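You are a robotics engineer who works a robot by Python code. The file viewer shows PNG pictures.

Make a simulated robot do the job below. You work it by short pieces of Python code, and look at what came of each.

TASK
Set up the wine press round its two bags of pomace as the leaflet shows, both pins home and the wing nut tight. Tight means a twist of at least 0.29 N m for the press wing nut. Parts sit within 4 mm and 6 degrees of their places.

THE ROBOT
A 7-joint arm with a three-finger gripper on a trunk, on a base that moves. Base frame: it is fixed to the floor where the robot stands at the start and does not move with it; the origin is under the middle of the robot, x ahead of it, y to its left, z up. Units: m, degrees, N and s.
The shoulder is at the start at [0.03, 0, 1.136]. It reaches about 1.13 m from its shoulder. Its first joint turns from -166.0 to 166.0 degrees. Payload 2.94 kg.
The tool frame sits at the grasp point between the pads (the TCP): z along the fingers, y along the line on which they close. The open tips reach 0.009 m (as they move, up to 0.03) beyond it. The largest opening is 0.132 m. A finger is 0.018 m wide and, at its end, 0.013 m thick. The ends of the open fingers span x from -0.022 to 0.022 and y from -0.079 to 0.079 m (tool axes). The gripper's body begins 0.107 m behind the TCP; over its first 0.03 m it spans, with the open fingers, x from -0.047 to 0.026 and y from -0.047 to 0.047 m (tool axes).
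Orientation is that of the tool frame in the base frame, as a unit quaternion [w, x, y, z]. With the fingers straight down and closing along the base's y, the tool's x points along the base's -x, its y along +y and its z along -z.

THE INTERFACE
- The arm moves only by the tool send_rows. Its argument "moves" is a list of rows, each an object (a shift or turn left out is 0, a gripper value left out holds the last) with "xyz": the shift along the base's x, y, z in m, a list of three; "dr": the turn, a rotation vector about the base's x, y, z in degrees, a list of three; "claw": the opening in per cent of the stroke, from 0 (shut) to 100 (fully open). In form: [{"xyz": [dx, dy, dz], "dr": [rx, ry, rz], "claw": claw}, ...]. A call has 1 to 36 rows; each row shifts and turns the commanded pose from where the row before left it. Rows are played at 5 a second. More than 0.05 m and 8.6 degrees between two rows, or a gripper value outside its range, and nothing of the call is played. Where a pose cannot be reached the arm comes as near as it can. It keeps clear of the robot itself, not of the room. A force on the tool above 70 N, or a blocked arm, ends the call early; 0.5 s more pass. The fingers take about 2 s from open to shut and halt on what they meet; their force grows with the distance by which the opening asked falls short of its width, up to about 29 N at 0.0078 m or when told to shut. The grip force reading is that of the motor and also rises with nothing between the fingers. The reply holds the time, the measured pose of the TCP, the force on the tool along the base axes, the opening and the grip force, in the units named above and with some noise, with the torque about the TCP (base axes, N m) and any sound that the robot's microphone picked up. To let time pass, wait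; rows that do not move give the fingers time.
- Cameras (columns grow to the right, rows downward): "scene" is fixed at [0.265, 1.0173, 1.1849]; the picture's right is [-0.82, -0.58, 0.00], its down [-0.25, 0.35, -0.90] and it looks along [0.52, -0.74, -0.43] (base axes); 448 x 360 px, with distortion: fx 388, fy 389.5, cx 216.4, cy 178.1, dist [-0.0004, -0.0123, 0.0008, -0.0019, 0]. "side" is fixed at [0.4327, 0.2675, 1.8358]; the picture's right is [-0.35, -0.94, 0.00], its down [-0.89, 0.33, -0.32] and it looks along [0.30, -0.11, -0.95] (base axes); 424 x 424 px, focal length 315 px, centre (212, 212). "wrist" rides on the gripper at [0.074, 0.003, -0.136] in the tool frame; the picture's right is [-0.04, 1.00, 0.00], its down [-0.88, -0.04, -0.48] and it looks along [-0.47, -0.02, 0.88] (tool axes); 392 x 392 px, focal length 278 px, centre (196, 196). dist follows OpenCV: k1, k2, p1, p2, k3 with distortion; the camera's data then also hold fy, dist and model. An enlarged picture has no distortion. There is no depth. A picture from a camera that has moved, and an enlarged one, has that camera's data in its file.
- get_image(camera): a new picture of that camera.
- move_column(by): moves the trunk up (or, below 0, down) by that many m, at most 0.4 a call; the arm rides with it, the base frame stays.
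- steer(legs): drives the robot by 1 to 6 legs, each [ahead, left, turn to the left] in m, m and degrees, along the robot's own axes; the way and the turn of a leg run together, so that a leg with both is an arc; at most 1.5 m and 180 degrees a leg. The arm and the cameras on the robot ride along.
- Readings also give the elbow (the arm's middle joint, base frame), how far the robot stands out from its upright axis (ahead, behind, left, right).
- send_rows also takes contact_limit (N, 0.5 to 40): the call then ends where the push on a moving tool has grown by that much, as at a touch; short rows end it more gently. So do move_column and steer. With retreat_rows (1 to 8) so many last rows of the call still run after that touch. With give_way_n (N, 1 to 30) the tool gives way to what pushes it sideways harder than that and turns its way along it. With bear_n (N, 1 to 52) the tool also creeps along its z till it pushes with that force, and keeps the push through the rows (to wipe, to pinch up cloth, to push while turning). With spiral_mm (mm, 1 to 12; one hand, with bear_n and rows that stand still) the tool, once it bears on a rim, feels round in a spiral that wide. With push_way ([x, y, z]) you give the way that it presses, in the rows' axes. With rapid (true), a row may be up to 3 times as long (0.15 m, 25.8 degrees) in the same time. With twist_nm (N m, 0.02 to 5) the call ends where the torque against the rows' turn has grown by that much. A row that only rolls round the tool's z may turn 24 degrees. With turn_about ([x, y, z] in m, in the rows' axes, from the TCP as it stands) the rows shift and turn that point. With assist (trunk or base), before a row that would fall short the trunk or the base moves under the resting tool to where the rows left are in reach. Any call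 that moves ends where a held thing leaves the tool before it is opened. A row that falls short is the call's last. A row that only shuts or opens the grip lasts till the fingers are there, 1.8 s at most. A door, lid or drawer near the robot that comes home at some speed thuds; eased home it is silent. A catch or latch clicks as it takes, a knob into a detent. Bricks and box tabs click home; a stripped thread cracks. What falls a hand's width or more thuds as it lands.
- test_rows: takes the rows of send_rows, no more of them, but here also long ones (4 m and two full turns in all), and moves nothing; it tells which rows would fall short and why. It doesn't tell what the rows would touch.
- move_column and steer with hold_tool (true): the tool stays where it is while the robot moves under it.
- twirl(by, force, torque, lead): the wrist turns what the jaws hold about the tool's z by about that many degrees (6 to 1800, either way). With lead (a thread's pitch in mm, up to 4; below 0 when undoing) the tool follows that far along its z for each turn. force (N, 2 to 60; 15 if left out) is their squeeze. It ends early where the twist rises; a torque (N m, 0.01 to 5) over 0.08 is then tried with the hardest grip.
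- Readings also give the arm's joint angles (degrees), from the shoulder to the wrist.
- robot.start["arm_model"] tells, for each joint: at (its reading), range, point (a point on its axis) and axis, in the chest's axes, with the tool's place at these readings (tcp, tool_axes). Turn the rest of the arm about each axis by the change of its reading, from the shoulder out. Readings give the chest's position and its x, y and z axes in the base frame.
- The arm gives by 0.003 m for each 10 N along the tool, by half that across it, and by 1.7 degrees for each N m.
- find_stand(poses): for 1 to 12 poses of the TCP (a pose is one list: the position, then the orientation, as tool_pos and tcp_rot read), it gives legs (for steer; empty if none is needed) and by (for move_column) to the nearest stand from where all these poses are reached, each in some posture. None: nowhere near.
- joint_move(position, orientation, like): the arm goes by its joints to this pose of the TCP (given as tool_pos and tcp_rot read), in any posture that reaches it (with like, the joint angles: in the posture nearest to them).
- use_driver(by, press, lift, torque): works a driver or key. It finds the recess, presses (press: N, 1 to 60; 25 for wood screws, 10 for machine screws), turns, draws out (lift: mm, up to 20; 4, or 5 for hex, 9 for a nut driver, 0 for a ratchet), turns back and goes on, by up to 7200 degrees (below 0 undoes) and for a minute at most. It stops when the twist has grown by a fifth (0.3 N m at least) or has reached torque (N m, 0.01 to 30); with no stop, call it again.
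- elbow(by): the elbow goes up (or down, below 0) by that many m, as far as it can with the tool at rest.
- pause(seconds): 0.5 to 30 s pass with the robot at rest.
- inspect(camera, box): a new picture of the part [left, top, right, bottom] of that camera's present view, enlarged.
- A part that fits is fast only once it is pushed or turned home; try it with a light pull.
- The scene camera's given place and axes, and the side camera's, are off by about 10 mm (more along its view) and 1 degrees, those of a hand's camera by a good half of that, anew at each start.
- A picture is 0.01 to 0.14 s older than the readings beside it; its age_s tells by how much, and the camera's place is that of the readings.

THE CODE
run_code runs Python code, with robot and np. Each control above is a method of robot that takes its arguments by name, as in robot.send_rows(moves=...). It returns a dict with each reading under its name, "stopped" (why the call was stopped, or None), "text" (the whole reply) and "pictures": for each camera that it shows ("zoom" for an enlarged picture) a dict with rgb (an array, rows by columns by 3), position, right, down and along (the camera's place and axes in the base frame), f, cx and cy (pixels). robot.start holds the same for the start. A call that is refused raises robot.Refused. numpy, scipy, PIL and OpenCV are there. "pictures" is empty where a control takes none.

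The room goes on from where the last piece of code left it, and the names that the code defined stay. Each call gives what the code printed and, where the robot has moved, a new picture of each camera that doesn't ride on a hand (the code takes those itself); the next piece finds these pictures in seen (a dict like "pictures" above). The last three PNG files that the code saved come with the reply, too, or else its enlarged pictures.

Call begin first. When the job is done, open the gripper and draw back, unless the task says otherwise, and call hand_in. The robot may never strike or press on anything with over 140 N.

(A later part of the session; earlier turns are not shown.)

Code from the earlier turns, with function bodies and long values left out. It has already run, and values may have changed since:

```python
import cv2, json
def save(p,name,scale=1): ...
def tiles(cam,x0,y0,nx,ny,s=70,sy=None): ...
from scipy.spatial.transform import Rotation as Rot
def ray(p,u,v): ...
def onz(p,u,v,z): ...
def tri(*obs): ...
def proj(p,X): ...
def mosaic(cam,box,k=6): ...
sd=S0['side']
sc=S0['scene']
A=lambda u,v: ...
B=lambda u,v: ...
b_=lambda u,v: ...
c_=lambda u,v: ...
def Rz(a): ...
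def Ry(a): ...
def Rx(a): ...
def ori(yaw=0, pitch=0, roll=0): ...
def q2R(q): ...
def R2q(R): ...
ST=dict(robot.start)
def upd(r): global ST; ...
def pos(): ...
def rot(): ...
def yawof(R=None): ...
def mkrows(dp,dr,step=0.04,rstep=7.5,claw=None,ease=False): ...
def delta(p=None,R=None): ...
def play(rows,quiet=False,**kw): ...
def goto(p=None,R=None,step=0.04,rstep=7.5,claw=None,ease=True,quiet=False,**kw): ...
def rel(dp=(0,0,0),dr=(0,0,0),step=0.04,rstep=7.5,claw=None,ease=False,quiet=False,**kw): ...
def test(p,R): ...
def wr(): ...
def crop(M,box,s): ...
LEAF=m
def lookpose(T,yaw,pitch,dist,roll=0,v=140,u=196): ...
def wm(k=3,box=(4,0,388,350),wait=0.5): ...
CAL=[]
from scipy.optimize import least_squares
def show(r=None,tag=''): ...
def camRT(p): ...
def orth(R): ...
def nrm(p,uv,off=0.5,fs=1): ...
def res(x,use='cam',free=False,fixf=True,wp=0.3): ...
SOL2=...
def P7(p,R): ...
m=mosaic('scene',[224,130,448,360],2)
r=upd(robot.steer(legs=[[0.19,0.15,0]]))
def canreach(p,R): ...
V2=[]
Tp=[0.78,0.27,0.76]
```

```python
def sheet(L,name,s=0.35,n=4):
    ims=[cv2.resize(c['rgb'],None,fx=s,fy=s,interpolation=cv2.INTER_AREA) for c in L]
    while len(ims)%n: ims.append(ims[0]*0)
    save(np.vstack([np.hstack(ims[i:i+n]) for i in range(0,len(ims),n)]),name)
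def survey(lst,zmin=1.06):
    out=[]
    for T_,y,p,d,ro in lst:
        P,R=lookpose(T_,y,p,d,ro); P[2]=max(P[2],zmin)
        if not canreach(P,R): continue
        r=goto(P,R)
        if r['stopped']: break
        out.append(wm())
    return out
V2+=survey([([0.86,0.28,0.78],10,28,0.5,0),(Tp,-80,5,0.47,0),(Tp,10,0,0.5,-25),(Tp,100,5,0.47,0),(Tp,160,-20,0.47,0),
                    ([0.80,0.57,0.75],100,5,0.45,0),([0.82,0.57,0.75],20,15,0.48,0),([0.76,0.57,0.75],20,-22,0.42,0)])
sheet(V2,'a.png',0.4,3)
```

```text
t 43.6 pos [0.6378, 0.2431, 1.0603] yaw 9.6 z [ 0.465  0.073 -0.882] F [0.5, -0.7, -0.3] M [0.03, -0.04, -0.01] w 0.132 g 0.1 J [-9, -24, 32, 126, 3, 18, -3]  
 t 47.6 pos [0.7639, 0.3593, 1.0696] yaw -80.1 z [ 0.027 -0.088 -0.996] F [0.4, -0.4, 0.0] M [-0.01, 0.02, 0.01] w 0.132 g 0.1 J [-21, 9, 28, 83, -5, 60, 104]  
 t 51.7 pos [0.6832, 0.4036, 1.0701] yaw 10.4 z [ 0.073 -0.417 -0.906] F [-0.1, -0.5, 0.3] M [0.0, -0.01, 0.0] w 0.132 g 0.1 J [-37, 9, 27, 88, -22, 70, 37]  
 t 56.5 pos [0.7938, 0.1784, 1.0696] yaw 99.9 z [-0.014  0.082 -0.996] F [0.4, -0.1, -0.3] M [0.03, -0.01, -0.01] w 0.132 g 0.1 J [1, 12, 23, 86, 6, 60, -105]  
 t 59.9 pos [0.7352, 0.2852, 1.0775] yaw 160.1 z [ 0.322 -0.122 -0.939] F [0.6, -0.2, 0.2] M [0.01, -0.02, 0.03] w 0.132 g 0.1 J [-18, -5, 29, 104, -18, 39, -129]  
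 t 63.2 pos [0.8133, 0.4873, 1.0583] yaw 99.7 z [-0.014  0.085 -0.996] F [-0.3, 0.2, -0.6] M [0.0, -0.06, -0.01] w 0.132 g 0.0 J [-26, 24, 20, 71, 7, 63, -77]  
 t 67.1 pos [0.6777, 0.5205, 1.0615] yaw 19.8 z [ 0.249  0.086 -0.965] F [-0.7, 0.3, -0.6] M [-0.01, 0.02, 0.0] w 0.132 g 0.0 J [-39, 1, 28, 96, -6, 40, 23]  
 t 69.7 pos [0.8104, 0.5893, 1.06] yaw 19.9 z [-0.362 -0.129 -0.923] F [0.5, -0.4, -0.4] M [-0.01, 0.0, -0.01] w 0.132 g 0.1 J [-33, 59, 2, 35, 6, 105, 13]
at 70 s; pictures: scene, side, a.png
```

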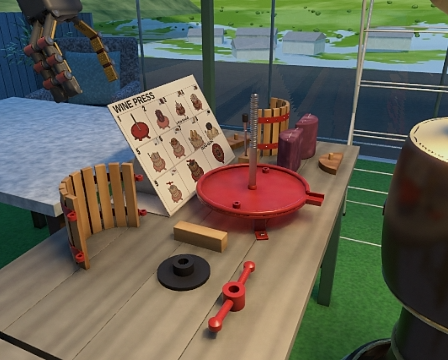

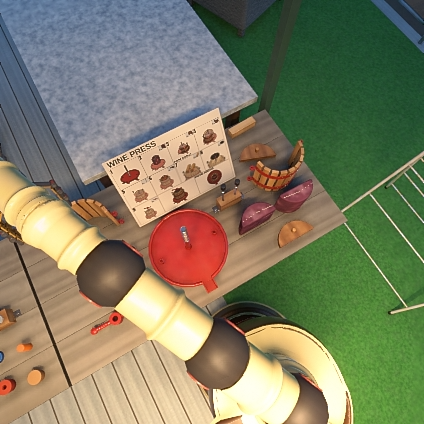

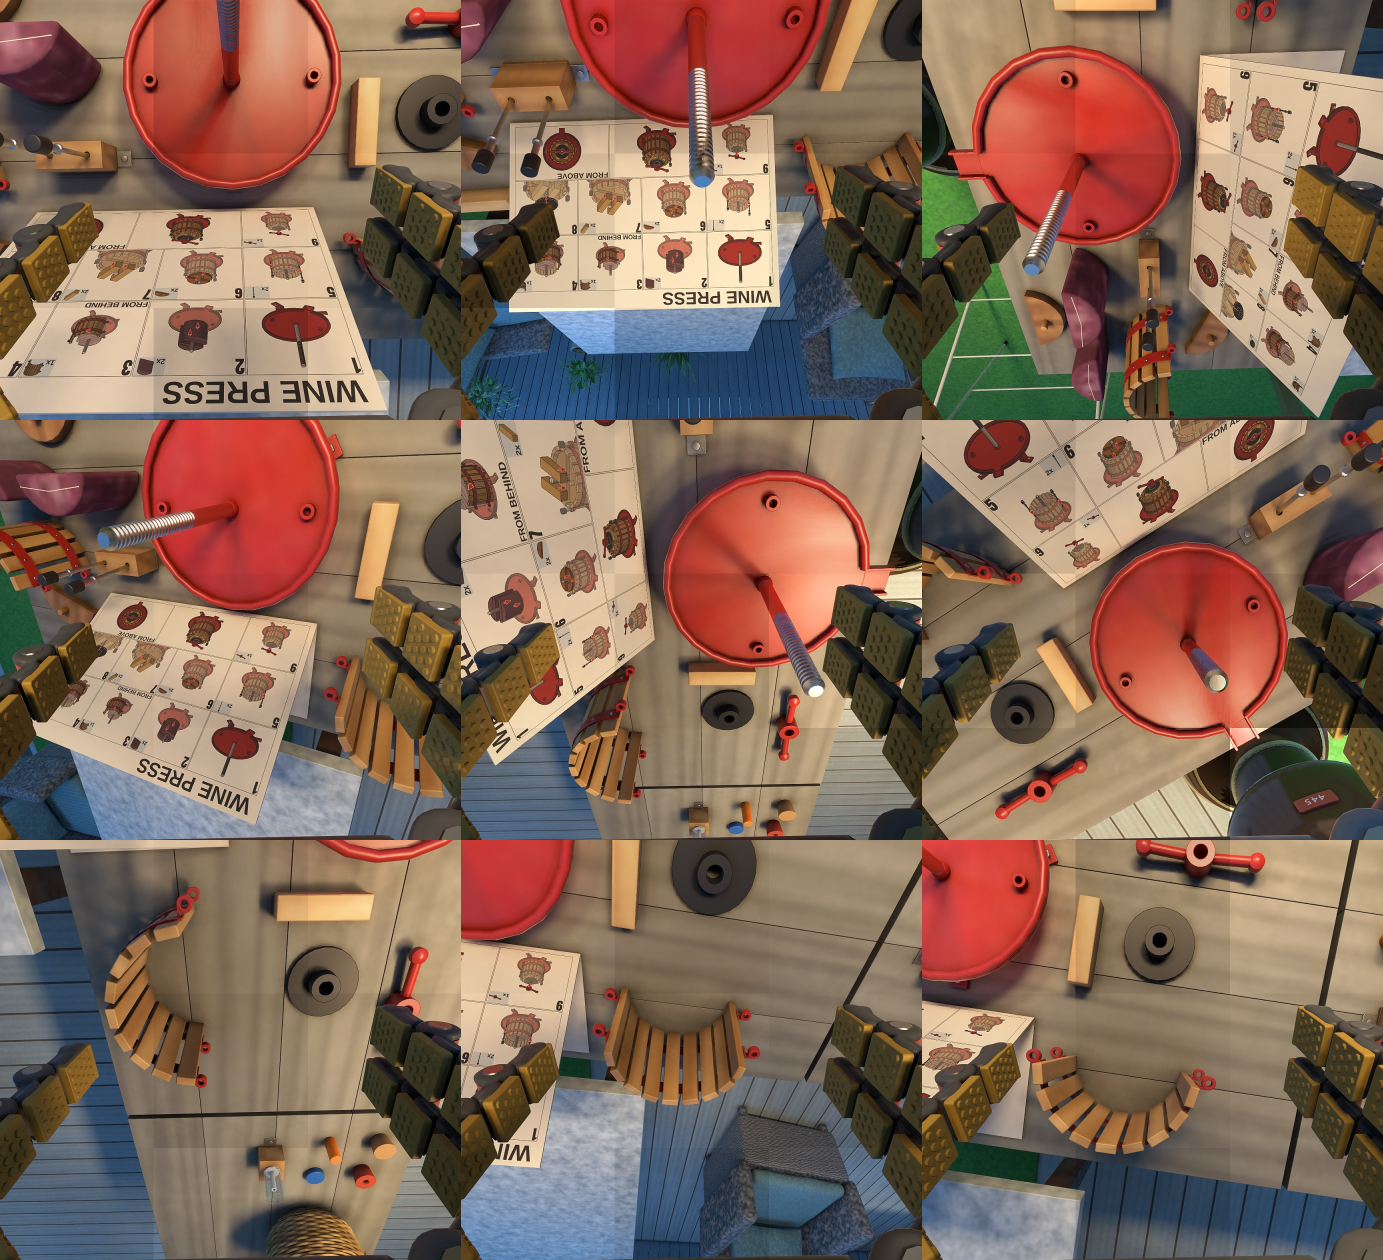

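```python
goto([0.60,0.60,1.0],ori(-53))
def grip(c,quiet=False):
    return play([{'claw':c}],quiet=quiet)
G={}
for c in (100,75,50,35,20,10,0):
    grip(c); upd(robot.pause(seconds=0.5))
    u,v=proj(sc,pos()+[0,0,0.03])
    z=robot.inspect(camera='scene',box=[u-90,max(v-72,0),u+90,max(v-72,0)+144.6])['pictures']['zoom']; z['tp']=pos(); z['tR']=rot(); z['w']=ST['width']
    ww=robot.inspect(camera='wrist',box=[0,60,392,392])['pictures']['zoom']
    G[c]=(z,wr())
    print(c,ST['width'],ST['gripper_force'])
ims=[]
for c,(z,w) in G.items():
    im=z['rgb'].copy()
    for dz in (0,0.01,0.02,0.03):
        a=proj(z,z['tp']+z['tR']@[0,-0.08,dz]);b=proj(z,z['tp']+z['tR']@[0,0.08,dz]); cv2.line(im,tuple(map(int,a)),tuple(map(int,b)),(255,255,0),1)
    ims.append({'rgb':im})
sheet(ims,'a.png',1,4); sheet([w for z,w in G.values()],'b.png',1,4)
```

```text
t 74.0 pos [0.5992, 0.6008, 0.9996] yaw -53.1 z [ 0.012 -0.004 -1.   ] F [-0.8, -0.2, -0.7] M [-0.06, -0.01, -0.02] w 0.132 g 0.2 J [-48, 13, 27, 88, 1, 51, 101]  
 t 74.3 pos [0.5991, 0.6008, 0.9998] yaw -53.1 z [ 0.012 -0.004 -1.   ] F [-0.3, 1.0, 0.1] M [0.0, -0.02, -0.02] w 0.132 g 0.0 J [-48, 13, 27, 89, 1, 51, 101]  ['mean force: [0.12, -0.11, -0.02]']
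100 0.132 0.0
 t 75.8 pos [0.5988, 0.6008, 0.9996] yaw -53.1 z [ 0.013 -0.006 -1.   ] F [0.0, -0.6, 0.8] M [-0.01, -0.02, -0.04] w 0.0989 g 0.2 J [-48, 13, 27, 89, 0, 51, 101]  ['mean force: [0.16, -0.27, -0.13]']
75 0.0989 0.1
 t 77.3 pos [0.5995, 0.6006, 0.9996] yaw -53.1 z [ 0.011 -0.005 -1.   ] F [0.3, 0.1, 0.1] M [-0.03, 0.0, 0.02] w 0.0662 g 0.2 J [-48, 13, 27, 88, 1, 51, 101]  ['mean force: [0.1, -0.21, 0.13]']
50 0.0662 0.1
 t 78.8 pos [0.5992, 0.6005, 0.9995] yaw -53.1 z [ 0.013 -0.006 -1.   ] F [-0.6, -0.7, -0.4] M [0.02, 0.03, -0.01] w 0.0462 g 0.1 J [-48, 13, 27, 88, 0, 51, 101]  ['mean force: [0.1, 0.28, -0.15]']
35 0.0462 0.2
 t 80.3 pos [0.5989, 0.6005, 0.9995] yaw -53.3 z [ 0.009 -0.    -1.   ] F [-0.2, 0.3, -0.7] M [0.02, 0.02, -0.03] w 0.0259 g 0.0 J [-48, 12, 27, 89, 1, 51, 100]  ['mean force: [-0.28, -0.16, 0.04]']
20 0.0259 0.0
 t 81.6 pos [0.5994, 0.601, 0.9994] yaw -53.3 z [ 0.01  -0.003 -1.   ] F [0.2, 1.0, 0.0] M [0.01, 0.01, 0.03] w 0.013 g 0.5 J [-48, 13, 27, 89, 1, 51, 101]  ['mean force: [0.04, -0.1, 0.24]']
10 0.013 0.0
 t 83.1 pos [0.5991, 0.601, 0.9993] yaw -53.2 z [ 0.007 -0.008 -1.   ] F [-0.2, -0.7, 0.7] M [0.01, 0.01, -0.01] w 0.0 g 20.2 J [-48, 13, 27, 88, 1, 52, 101]  ['mean force: [-0.15, 0.06, 0.1]']
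0 0.0 24.5
at 84 s; pictures: scene, side, a.png, b.png
```

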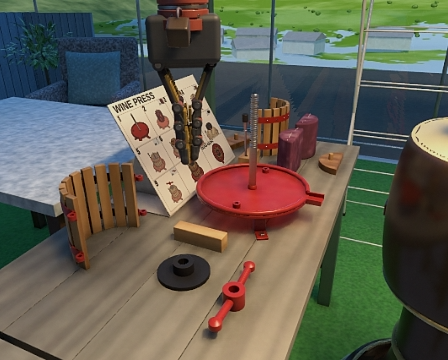

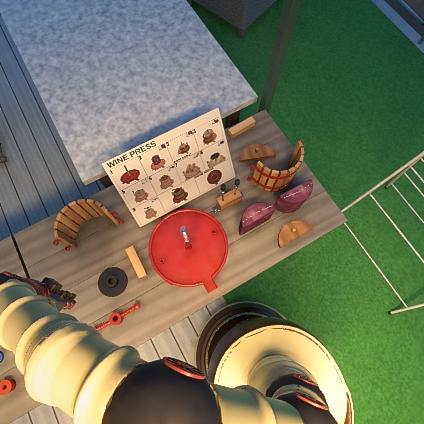

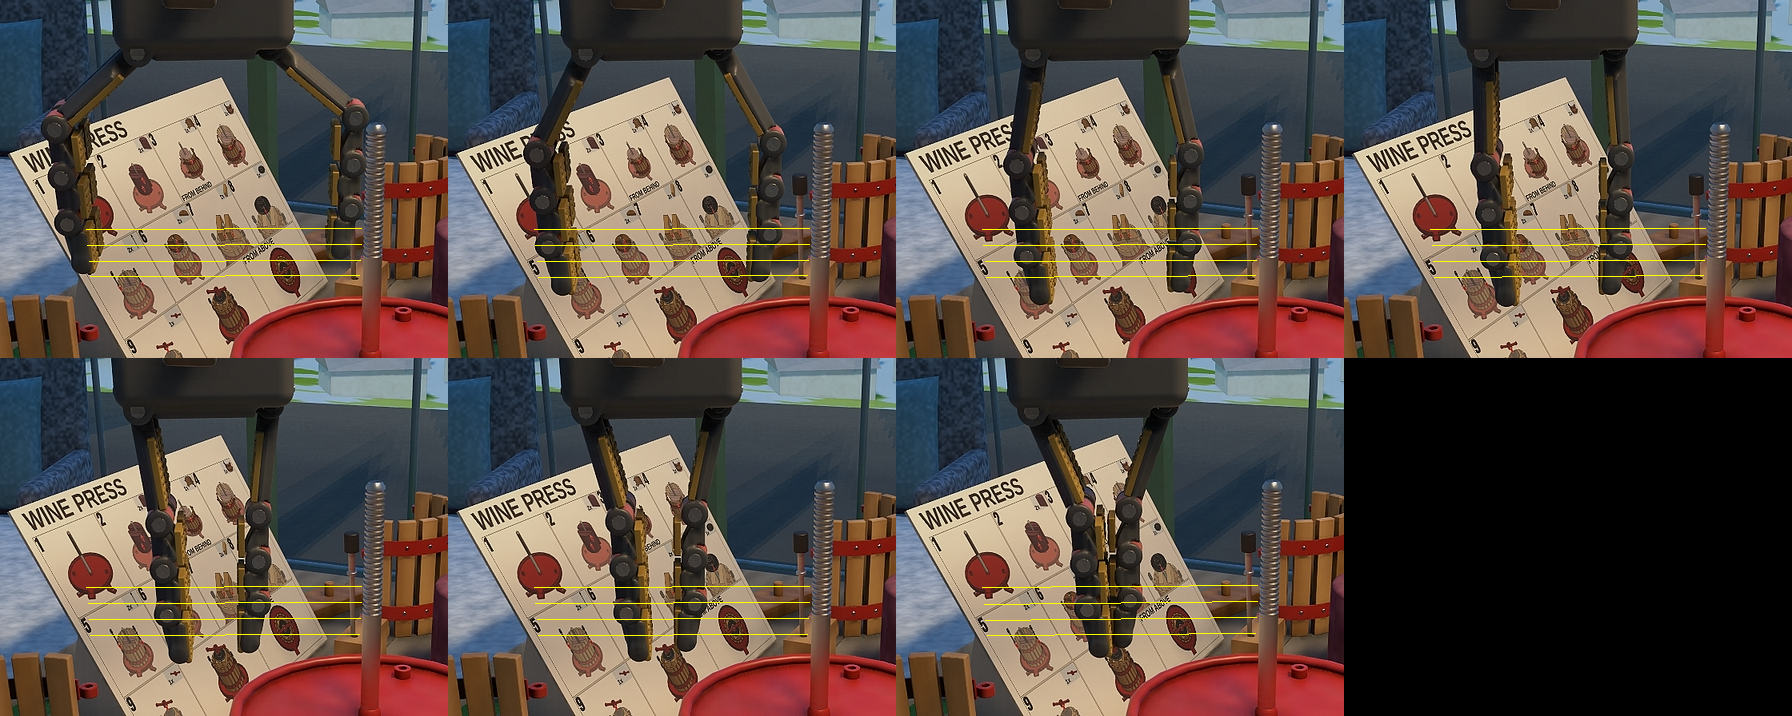

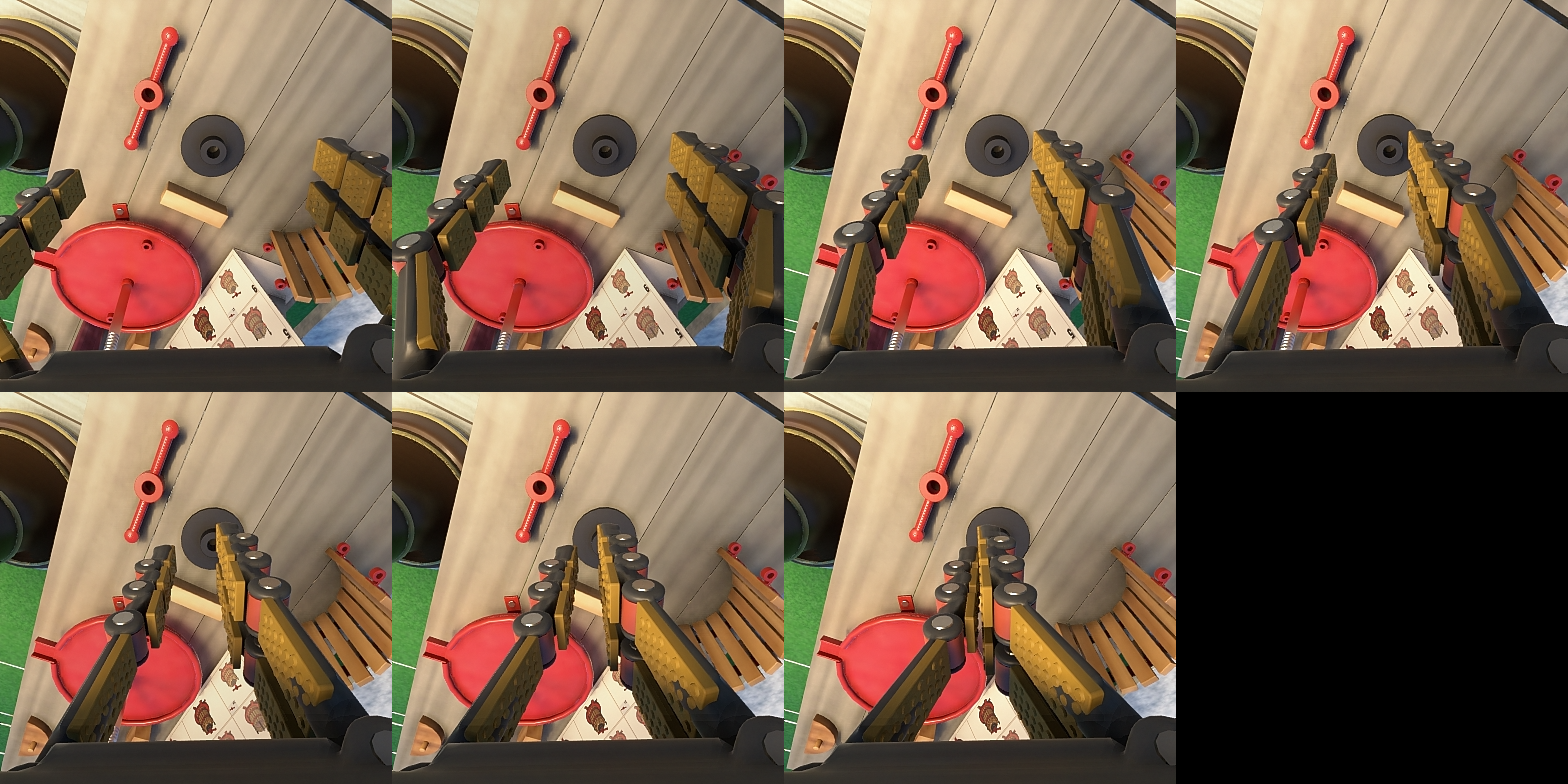

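```python
def ext(w): return 0.03-(0.0587-np.sqrt(0.0587**2-((w-0.042)/2)**2))
goto([0.62,0.58,1.10],ori(-20),claw=100)
goto([0.70,0.1,1.10],ori(0))
V3=survey([([0.72,-0.03,0.76],10,-20,0.42,0),([0.80,-0.06,0.76],10,15,0.47,0),([0.80,-0.08,0.76],-70,0,0.44,0),([0.93,-0.08,0.76],0,-10,0.42,0),([0.80,-0.05,0.76],90,0,0.44,0),([0.70,-0.07,0.76],140,-5,0.44,0)],zmin=1.03)
sheet(V3,'a.png',0.45,3)
```

```text
t 85.7 pos [0.6201, 0.5796, 1.1005] yaw -19.9 z [ 0.004  0.001 -1.   ] F [0.5, -0.3, -0.2] M [0.01, 0.03, 0.01] w 0.1319 g 0.0 J [-45, 9, 22, 86, 1, 62, 64]  
 t 89.4 pos [0.7004, 0.1, 1.1002] yaw 0.1 z [-0.004 -0.002 -1.   ] F [0.1, 0.5, -0.6] M [-0.04, 0.0, -0.02] w 0.1319 g 0.0 J [8, -2, 25, 98, 1, 59, -9]  
 t 91.2 pos [0.7628, -0.0215, 1.0307] yaw 9.8 z [-0.34  -0.063 -0.938] F [-0.1, 0.4, -0.5] M [-0.04, -0.02, 0.02] w 0.1319 g 0.0 J [15, 26, 20, 75, -8, 78, -22]  
 t 93.8 pos [0.66, -0.0828, 1.0473] yaw 10.3 z [ 0.255  0.043 -0.966] F [0.3, 0.0, 0.6] M [0.02, -0.02, 0.0] w 0.1319 g 0.2 J [35, -4, 32, 104, 17, 41, -57]  
 t 97.9 pos [0.7818, -0.0284, 1.0448] yaw -70.0 z [ 0.008 -0.003 -1.   ] F [0.4, 0.2, 0.2] M [-0.01, -0.02, 0.01] w 0.1319 g 0.0 J [19, 15, 23, 84, 1, 57, 50]  
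 t 101.5 pos [0.9275, -0.0787, 1.0337] yaw -0.1 z [-0.177  0.002 -0.984] F [1.0, 0.5, 0.3] M [-0.01, 0.01, 0.03] w 0.1319 g 0.2 J [18, 51, 8, 45, -2, 86, -18]  
 t 105.4 pos [0.7979, -0.1044, 1.0451] yaw 90.3 z [ 0.006  0.    -1.   ] F [-0.3, -0.1, -0.8] M [-0.01, 0.02, -0.02] w 0.1319 g 0.1 J [25, 22, 21, 77, 1, 60, -116]  
 t 108.7 pos [0.7238, -0.0912, 1.0509] yaw 140.1 z [ 0.069 -0.057 -0.996] F [0.1, 0.0, -0.8] M [-0.01, 0.01, 0.03] w 0.1319 g 0.1 J [26, 8, 25, 92, -1, 50, -166]
at 109 s; pictures: scene, side, a.png
```

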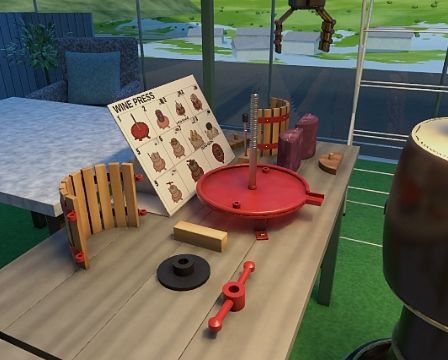

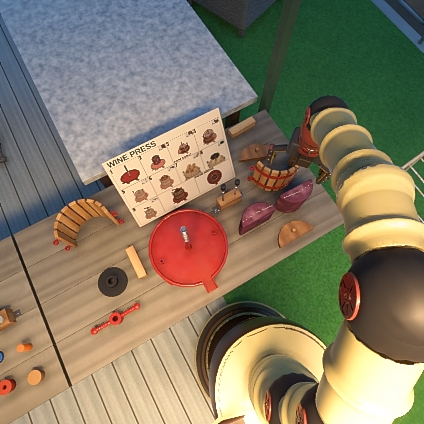

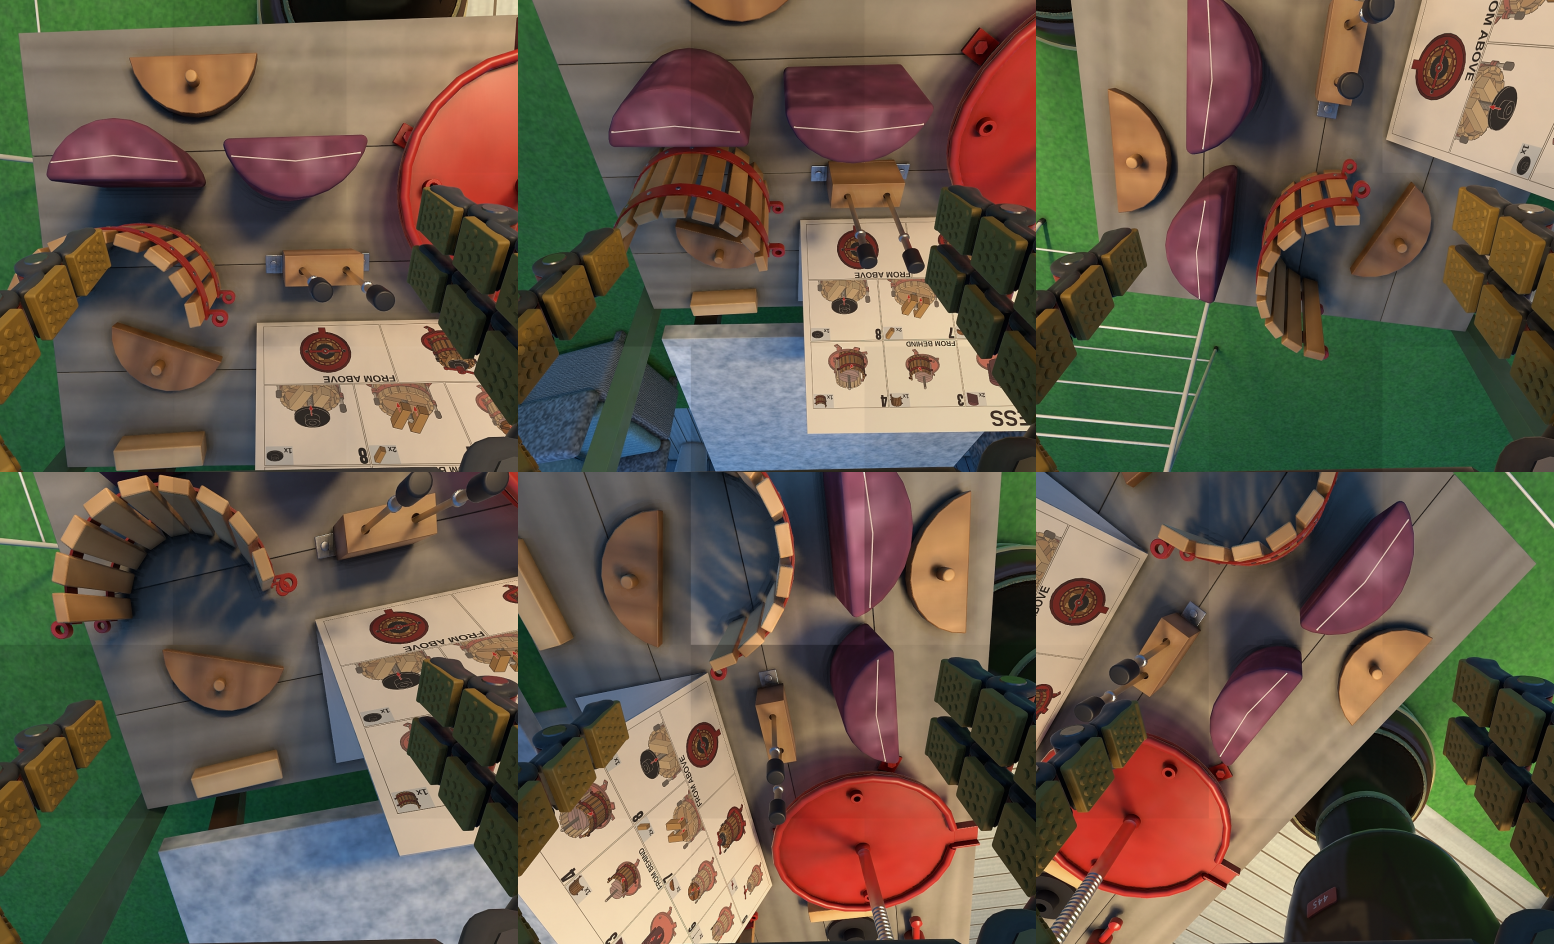

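```python
SIDE=mosaic('side',[30,95,350,345],4); SCENE=mosaic('scene',[50,65,365,345],4)
ALLV=CAL+[LEAF]+V2+V3
CPn=np.array([0.074,0.003,-0.136])
# nominal mount: mean relation between the tool reading and the camera data
rs=[c['tR'].T@orth(camRT(c)[0]) for c in ALLV]; CRm=Rot.from_matrix(np.array(rs)).mean().as_matrix(); CPm=np.mean([c['tR'].T@(c['position']-c['tp']) for c in ALLV],0)
print(CRm,CPm,np.std([c['tR'].T@(c['position']-c['tp']) for c in ALLV],0))
def nominal(c):
    R,t=camRT(c);R=orth(R)
    if 'tp' not in c or c.get('fixed'): return R,t
    R2=c['tR']@CRm;t2=c['tp']+c['tR']@CPm
    return orth(R+R2),(t+t2)/2
HE=SOL2[:6].copy()
def posed(c,R,t):
    p=dict(c);p.update(position=t,right=R[:,0],down=R[:,1],along=R[:,2]);return p
def fixw(c):
    R,t=nominal(c); return posed(c,R@Rot.from_rotvec(HE[:3]).as_matrix(),t+R@HE[3:])
x=SOL2; LN=np.array([np.cos(x[6])*np.cos(x[7]),np.cos(x[6])*np.sin(x[7]),np.sin(x[6])]); LD=x[8]
e1=np.cross([0,0,1],LN); e1/=np.linalg.norm(e1); e2=np.cross(e1,LN)
O=np.array([0.83,0.41,0.69]); O=O+LN*(LD-LN@O); print(e1,e2)
px=0.0005; O2=O-e1*0.02-e2*0.29
def rect(p):
    pts=np.array([[0,0],[800,0],[800,620],[0,620]],float)
    X=O2+pts[:,:1]*px*e1+pts[:,1:]*px*e2
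    K=np.array([[p['f'],0,p['cx']-0.5],[0,p['f'],p['cy']-0.5],[0,0,1]]);R,t=camRT(p)
    H=K@R.T@np.stack([e1*px,e2*px,O2-t],1)
    return cv2.warpPerspective(p['rgb'],H,(800,620),flags=cv2.INTER_CUBIC|cv2.WARP_INVERSE_MAP),H
RV=[rect(fixw(c)) for c in ALLV]+[rect(SIDE),rect(SCENE)]
sheet([{'rgb':a} for a,H in RV],'a.png',0.3,7)
```

```text
[[-0.0431 -0.8786 -0.4757]
 [ 0.9991 -0.0381 -0.0203]
 [-0.0003 -0.4761  0.8794]] [ 0.0737  0.0033 -0.135 ] [0.001  0.001  0.0008]
[ 0.1598 -0.9871  0.    ] [-0.4938 -0.0799 -0.8659]
at 109 s; pictures: a.png
```

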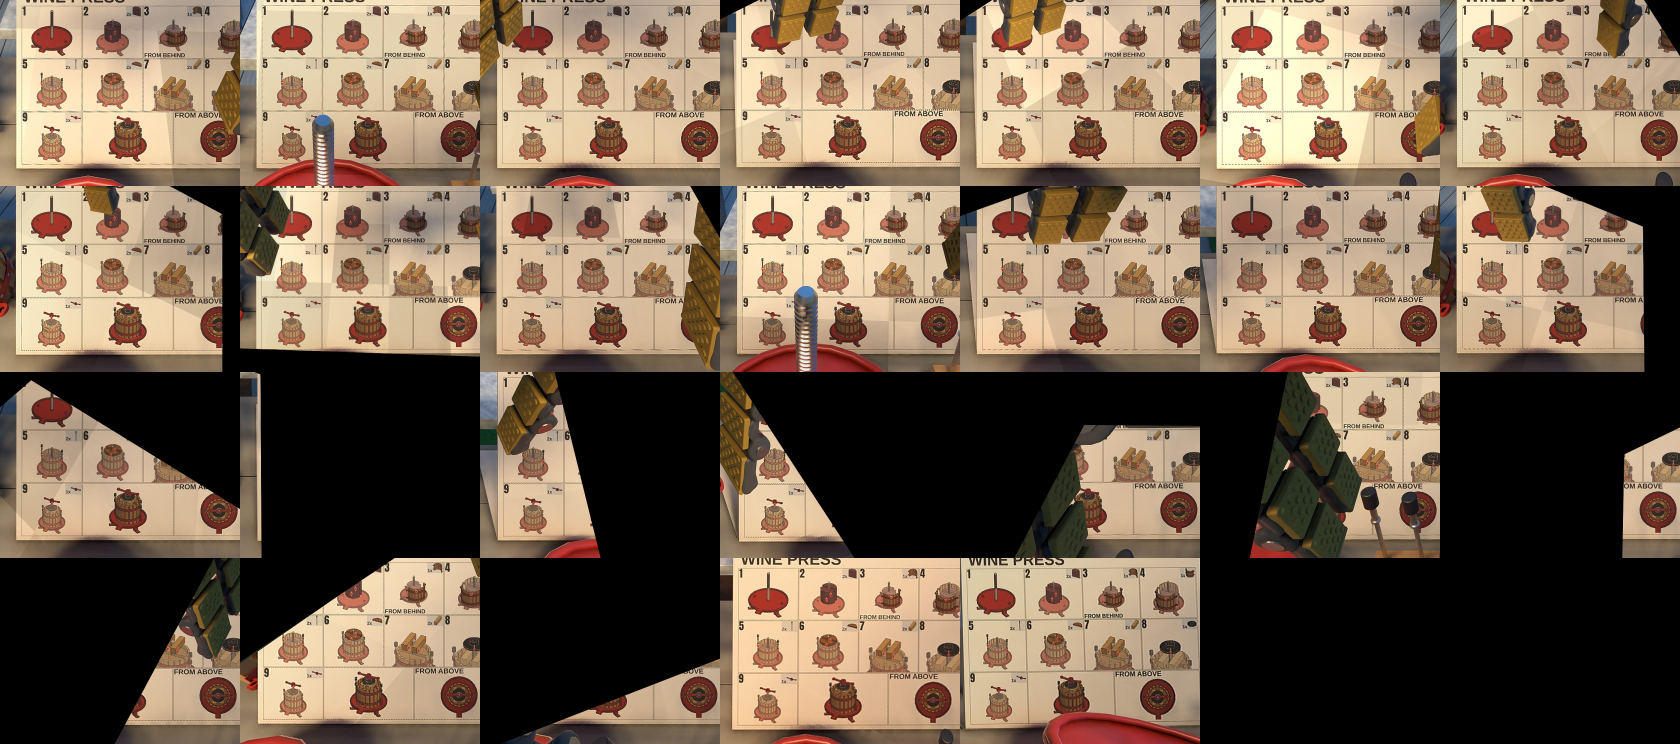

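```python
O2=O-e1*0.02-e2*0.325; LW,LH=920,700
def rect(p):
    K=np.array([[p['f'],0,p['cx']-0.5],[0,p['f'],p['cy']-0.5],[0,0,1]]);R,t=camRT(p)
    H=K@orth(R).T@np.stack([e1*px,e2*px,O2-t],1)
    return cv2.warpPerspective(p['rgb'],H,(LW,LH),flags=cv2.INTER_CUBIC|cv2.WARP_INVERSE_MAP),H
def gr(a): return cv2.GaussianBlur(cv2.cvtColor(a,cv2.COLOR_RGB2GRAY).astype(np.float32),(0,0),1.2)
REF,_=rect(fixw(CAL[2])); REFg=gr(REF)
mask=np.zeros((LH,LW),np.uint8); mask[30:620,150:870]=255; mask[330:620,60:870]=255
kp=cv2.goodFeaturesToTrack(REFg,130,0.02,28,mask=mask,blockSize=9)[:,0].round().astype(int)
def track(p,S=14,hw=18):
    im,H=rect(p); g=gr(im); out={}
    for n,(u,v) in enumerate(kp):
        if u-hw<0 or v-hw<0 or u+hw>=LW or v+hw>=LH: continue
        t=REFg[v-hw:v+hw+1,u-hw:u+hw+1]; x0=max(u-hw-S,0);y0=max(v-hw-S,0)
        c=cv2.matchTemplate(g[y0:v+hw+S+1,x0:u+hw+S+1],t,cv2.TM_CCOEFF_NORMED)
        j,i=np.unravel_index(c.argmax(),c.shape)
        if c[j,i]<0.9 or i in(0,c.shape[1]-1) or j in(0,c.shape[0]-1): continue
        dx=0.5*(c[j,i-1]-c[j,i+1])/(c[j,i-1]-2*c[j,i]+c[j,i+1]);dy=0.5*(c[j-1,i]-c[j+1,i])/(c[j-1,i]-2*c[j,i]+c[j+1,i])
        out[n]=(x0+i+dx+hw,y0+j+dy+hw)
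    if len(out)<8: return {}
    ids=np.array(list(out));b=np.array([out[i] for i in ids]);Hh,inl=cv2.findHomography(kp[ids].astype(float),b,cv2.RANSAC,1.0)
    ids=ids[inl.ravel()>0];b=b[inl.ravel()>0]
    q=np.c_[b,np.ones(len(b))]@H.T
    return dict(zip(ids,q[:,:2]/q[:,2:]+0.5))
TR=[track(fixw(c)) for c in ALLV]; TS=[track(SIDE,60),track(SCENE,70)]
print([len(t) for t in TR+TS])
use=[i for i,t in enumerate(TR) if len(t)>=12]
NOM=[nominal(c) for c in ALLV]
def leafpts(x):
    # x: plane pose (6) + ref homography correction (scale x, y, shear, 2 persp)
    q=(kp-[460,350])*px
    a=np.c_[q[:,0]*(1+x[6])+x[8]*q[:,1],q[:,1]*(1+x[7])]/(1+q@x[9:11])[:,None]
    C=O2+460*px*e1+350*px*e2
    return C+x[3:6]+(a[:,:1]*e1+a[:,1:]*e2)@Rot.from_rotvec(x[:3]).as_matrix().T
def res(x,stand=True):
    X=leafpts(x[6:17]);out=[]
    for n,i in enumerate(use):
        R,t=NOM[i];e=x[21+6*n:27+6*n]
        t=t+R@x[3:6];R=R@Rot.from_rotvec(x[:3]).as_matrix()
        R=Rot.from_rotvec(e[:3]).as_matrix()@R;t=t+e[3:]
        if i<9 and stand: t=t+x[17:20]
        ids=list(TR[i]);uv=np.array([TR[i][k] for k in ids]);c=ALLV[i]
        out.append(((proj(posed(c,R,t),X[ids])-uv)/(c['f']/833)/0.3/np.sqrt(max(len(ids)/20,1))).ravel())
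        out.append(e/np.array([0.0012]*3+[0.0006]*3))
    out.append(x[17:21]/0.003)
    return np.concatenate(out)
s=least_squares(res,np.r_[HE,np.zeros(15+6*len(use))],x_scale=0.001)
cov=np.linalg.pinv(s.jac.T@s.jac);sg=np.sqrt(np.diag(cov))
print('rms',np.sqrt(np.mean(s.fun**2)),'HE',np.degrees(s.x[:3]),s.x[3:6]*1000,'sig',np.degrees(sg[:3]),sg[3:6]*1000,'stand',s.x[17:20]*1000,'leaf',s.x[6:17])
print(np.c_[use,s.x[21:].reshape(-1,6)*[57.3,57.3,57.3,1000,1000,1000]].round(2))
```

```text
[111, 118, 130, 109, 116, 117, 109, 94, 119, 95, 116, 103, 119, 70, 55, 0, 20, 13, 41, 58, 25, 28, 97, 13, 130, 69]
rms 0.18794366209663516 HE [-0.4317 -0.0186 -0.3486] [ 0.0023  4.8631 -0.3433] sig [0.0213 0.027  0.0399] [0.2027 0.3472 0.6848] stand [ 0.0781 -0.031   0.0954] leaf [ 0.0001 -0.0001  0.003  -0.0003  0.0016  0.0008 -0.0054 -0.0047 -0.0003  0.0017 -0.0017]
[[ 0.   -0.06 -0.05 -0.    0.12  0.09  0.52]
 [ 1.    0.01 -0.02  0.    0.45 -0.26 -0.24]
 [ 2.    0.03  0.01  0.03 -0.06  0.42  0.39]
 [ 3.    0.04  0.07 -0.04 -0.42 -0.85 -0.03]
 [ 4.   -0.04  0.04 -0.03 -0.    0.31  0.09]
 [ 5.    0.07  0.01 -0.06  0.48  0.16 -0.2 ]
 [ 6.    0.02  0.05 -0.02 -0.34  0.03  0.08]
 [ 7.    0.   -0.08 -0.02  0.1  -0.11 -0.44]
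 [ 8.   -0.01  0.05 -0.05 -0.32  0.22 -0.17]
 [ 9.   -0.01 -0.02  0.02  0.12  0.12  0.09]
 [10.    0.01 -0.01  0.05 -0.44  0.19  0.4 ]
 [11.    0.01 -0.01  0.03 -0.04  0.25 -0.68]
 [12.    0.    0.02 -0.08 -0.06 -0.4  -0.04]
 [13.   -0.01  0.03 -0.01 -0.1  -0.06 -0.21]
 [14.   -0.   -0.06  0.01  0.26 -0.05 -0.31]
 [16.    0.03  0.   -0.02  0.07 -0.   -0.32]
 [17.    0.07 -0.01  0.    0.1   0.25 -0.46]
 [18.    0.04 -0.02 -0.    0.1   0.1   0.17]
 [19.   -0.04 -0.04 -0.01  0.27 -0.34 -0.01]
 [20.   -0.03  0.    0.04  0.04 -0.    1.21]
 [21.   -0.02 -0.    0.02 -0.17 -0.02  0.17]
 [22.    0.02  0.04  0.07 -0.23 -0.18 -0.07]
 [23.   -0.02 -0.    0.04  0.07  0.15  0.05]]
at 109 s; pictures: none, as the robot has not moved
```

```python
HE=s.x[:6].copy(); LEAFX=leafpts(s.x[6:17])
W=[fixw(c) for c in ALLV]
for n,i in enumerate(use):
    e=s.x[21+6*n:27+6*n];R,t=camRT(W[i]);W[i]=posed(W[i],Rot.from_rotvec(e[:3]).as_matrix()@R,t+e[3:])
def pnp(p,X,uv,prior=(0.02,0.012)):
    R,t=camRT(p);R=orth(R)
    f=lambda e:np.r_[((proj(posed(p,Rot.from_rotvec(e[:3]).as_matrix()@R,t+e[3:]),X)-uv)/0.5).ravel(),e[:3]/prior[0],e[3:]/prior[1]]
    s=least_squares(f,np.zeros(6),x_scale=0.001,loss='soft_l1');e=s.x
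    print('pnp rms px',np.sqrt(np.mean(s.fun[:-6]**2))*0.5,np.degrees(e[:3]),e[3:]*1000)
    return Rot.from_rotvec(e[:3]).as_matrix()@R,t+e[3:]
FIX={}
for nm,p,t in (('side',SIDE,TS[0]),('scene',SCENE,TS[1])):
    ids=list(t);FIX[nm]=pnp(p,LEAFX[ids],np.array([t[k] for k in ids]))
def patch(p,X,h=0.02,n=200,yaw=0):
    # top view: up = +x (yawed), left = +y
    X=np.array(X,float);ex=Rz(yaw)@[0,-1,0];ey=Rz(yaw)@[-1,0,0];s_=2*h/n
    K=np.array([[p['f'],0,p['cx']-0.5],[0,p['f'],p['cy']-0.5],[0,0,1]]);R,t=camRT(p)
    H=K@R.T@np.stack([ex*s_,ey*s_,X-(ex+ey)*(h-s_/2)-t],1)
    return cv2.warpPerspective(p['rgb'],H,(n,n),flags=cv2.INTER_CUBIC|cv2.WARP_INVERSE_MAP)
def inview(p,X,m=10):
    if (np.array(X)-p['position'])@p['along']<0.02: return False
    u,v=proj(p,X);h,w=p['rgb'].shape[:2];return m<u<w-m and m<v<h-m
def patches(Vs,X,h=0.02,n=150,ids=None):
    out=[]
    for i,p in enumerate(Vs):
        if (ids is None or i in ids) and inview(p,X):
            a=patch(p,X,h,n);cv2.drawMarker(a,(n//2,n//2),(0,255,0),cv2.MARKER_CROSS,10,1);cv2.putText(a,str(i),(2,14),0,0.5,(255,255,255),1);out.append({'rgb':a})
    return out
L=patches(W,[0.6654,0.3669,0.7614])+patches(W,[0.701,0.163,0.7613])+patches(W,[0.6854,0.2637,0.9839])
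sheet(L,'a.png',1,11)
```

```text
pnp rms px 0.060688743060878 [-0.5838 -0.0646 -0.122 ] [1.7452 5.016  8.3997]
pnp rms px 0.18207620796063825 [ 0.0655 -0.9351 -1.0695] [ 2.178  -2.0165  1.7134]
at 109 s; pictures: a.png
```

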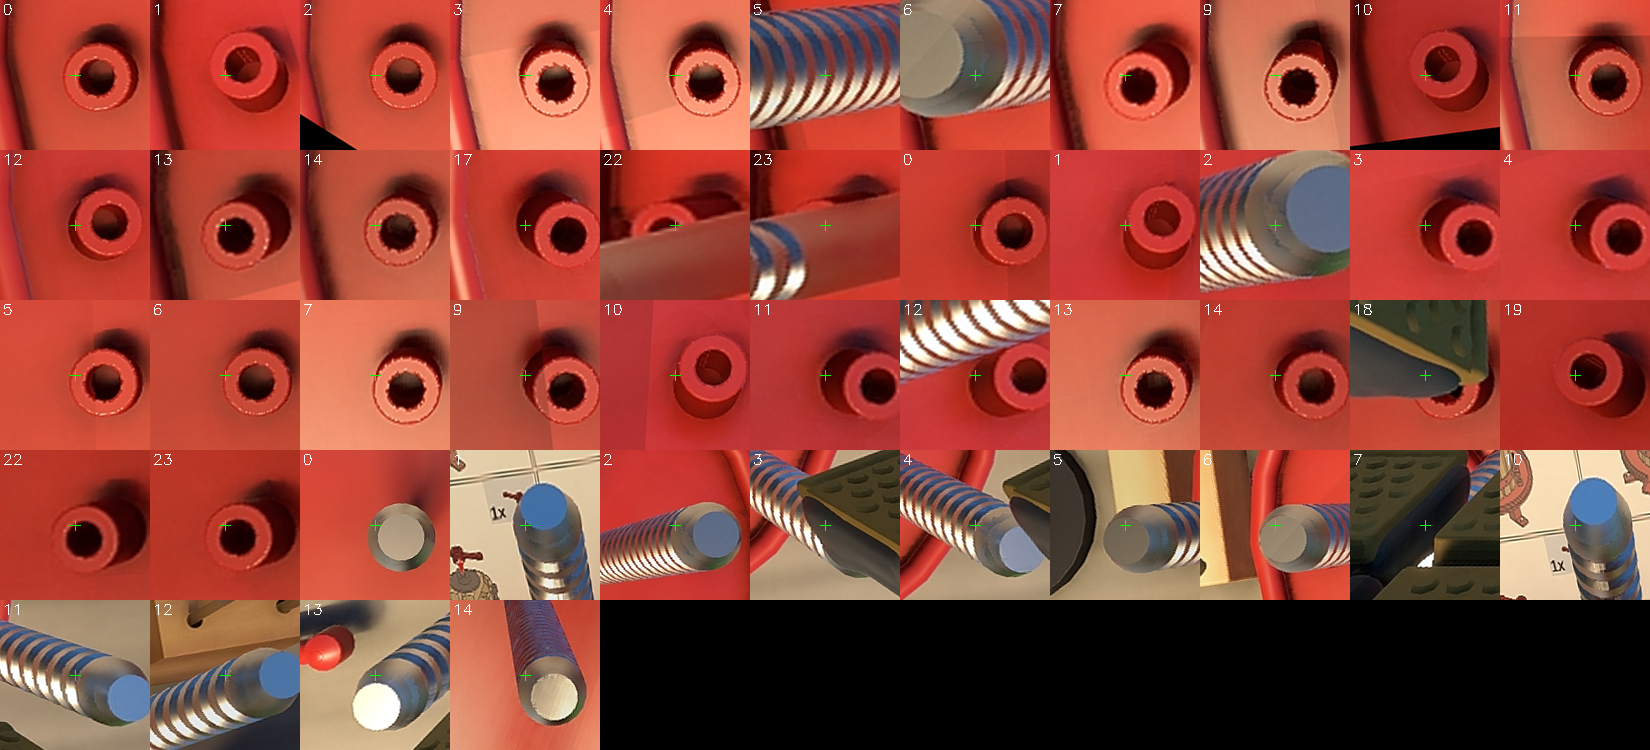

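```python
from scipy.ndimage import map_coordinates
def ptri(Vs,X,obs,h=0.02,n=150):
    o=[]
    for i,(u,v) in obs.items():
        Y=np.array(X)+np.array([-(v%n-n/2),-(u%n-n/2),0])*2*h/n; o.append((Vs[i],*proj(Vs[i],Y)))
    return tri(*o)
def circ(c,r,n=32,a0=0,a1=360):
    a=np.radians(np.linspace(a0,a1,n,endpoint=(a1-a0<360)));return np.array(c)+r*np.c_[np.cos(a),np.sin(a),0*a],np.c_[-np.sin(a),np.cos(a),0*a]
def seg(a,b,n=12,m=0.1):
    a=np.array(a,float);b=np.array(b,float);t=np.linspace(m,1-m,n)[:,None];return a+(b-a)*t,np.tile((b-a)/np.linalg.norm(b-a),(n,1))
def cat(L): return np.vstack([a for a,b in L]),np.vstack([b for a,b in L])
def fimg(p):
    if 'fl' not in p: p['fl']=cv2.GaussianBlur(p['rgb'].astype(np.float32),(0,0),0.9)
    return p['fl']
def edgefit(Vs,model,x0,search=(6,4,2.5,2),prior=None,thr=2.5,verbose=True,perview=False):
    x=np.array(x0,float)
    for S in search:
        obs=[]
        for k,p in enumerate(Vs):
            P,Tn=model(x,k) if perview else model(x)
            uv=proj(p,P);tg=proj(p,P+Tn*1e-4)-uv;tg/=np.linalg.norm(tg,axis=1)[:,None]+1e-12;nn=np.c_[-tg[:,1],tg[:,0]]
            ts=np.arange(-S-1,S+1.01,0.25);q=uv[:,None]+nn[:,None]*ts[None,:,None]-0.5
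            im=fimg(p);pr=np.stack([map_coordinates(im[...,c],[q[...,1],q[...,0]],order=1,mode='nearest') for c in range(3)],-1)
            g=np.linalg.norm(pr[:,8:]-pr[:,:-8],axis=-1)/2;tt=ts[4:-4]
            j=(g*np.exp(-0.5*(tt/(S*1.2))**2)).argmax(1);gm=g[np.arange(len(g)),j]
            h_,w_=im.shape[:2]
            ok=(gm>thr)&(j>0)&(j<len(tt)-1)&(uv[:,0]>3)&(uv[:,0]<w_-3)&(uv[:,1]>3)&(uv[:,1]<h_-3)
            obs.append((ok,uv+nn*tt[j][:,None],nn))
        def f(x):
            o=[]
            if not perview: P,_=model(x)
            for k,(p,(ok,q,nn)) in enumerate(zip(Vs,obs)):
                if perview: P,_=model(x,k)
                o.append(((proj(p,P)-q)*nn).sum(1)[ok])
            if prior is not None: o.append((x-np.array(x0))/np.array(prior))
            return np.concatenate(o)
        s=least_squares(f,x,x_scale=0.001,loss='cauchy',f_scale=max(0.7,S/4));x=s.x
    if verbose: print('fit',np.round(x,4),'n',len(s.fun),'med px %.2f'%np.median(np.abs(s.fun)))
    return x
def ringm(x): return cat([circ(x[:3],r) for r in x[3:]])
XL,e=ptri(W,[0.6654,0.3669,0.7614],{0:(98,77),1:(243,65),7:(1137,87),10:(1443,64),13:(235,236),17:(567,233)});print(XL,e)
XR,e=ptri(W,[0.701,0.163,0.7613],{0:(1013,231),1:(1161,218),7:(407,389),10:(713,368),11:(871,386),22:(84,538)});print(XR,e)
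XS,e=ptri(W,[0.6854,0.2637,0.9839],{0:(401,537),1:(544,506),2:(716,535),5:(1126,540),10:(1594,501),13:(376,706),14:(554,696)});print(XS,e)
sL=edgefit([W[i] for i in (0,1,2,3,4,7,9,10,11,12,13,14,17)],ringm,np.r_[XL,0.0047,0.0087],search=(3,2))
sR=edgefit([W[i] for i in (0,1,3,4,5,6,7,9,10,11,13,14,19,22,23)],ringm,np.r_[XR,0.0047,0.0087],search=(3,2))
sT=edgefit([W[i] for i in (0,1,2,5,6,10,11,12,13,14)],ringm,np.r_[XS,0.006],search=(4,2))
print((sL[:3]+sR[:3])/2,np.linalg.norm(sL[:3]-sR[:3]),np.degrees(np.arctan2(-(sL-sR)[0],(sL-sR)[1])))
```

```text
[0.6651 0.3595 0.7691] [0.0004, 0.0001, 0.0005, 0.0001, 0.0001, 0.0005]
[0.6992 0.1545 0.7685] [0.0001, 0.0002, 0.0005, 0.0003, 0.0008, 0.0003]
[0.6822 0.2568 0.9927] [0.0002, 0.0002, 0.0003, 0.0, 0.0001, 0.0001, 0.0002]
fit [0.6651 0.3593 0.7688 0.0048 0.0085] n 832 med px 0.27
fit [0.699  0.1542 0.7689 0.0048 0.0086] n 957 med px 0.23
fit [0.6821 0.2567 0.9927 0.006 ] n 312 med px 0.23
[0.682  0.2568 0.7689] 0.20793306681926566 9.38917802002529
at 109 s; pictures: none, as the robot has not moved
```

```python
PC=np.array([0.6821,0.2567,0]); PY=9.39
def PW(u,v,z): return PC+Rz(PY)@np.array([u,v,z],float)
def WP(X): return (np.array(X)-PC)@Rz(PY)
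save(W[18],'a.png');save(W[19],'b.png');save(W[21],'c.png')
```

```text
at 109 s; pictures: a.png, b.png, c.png
```

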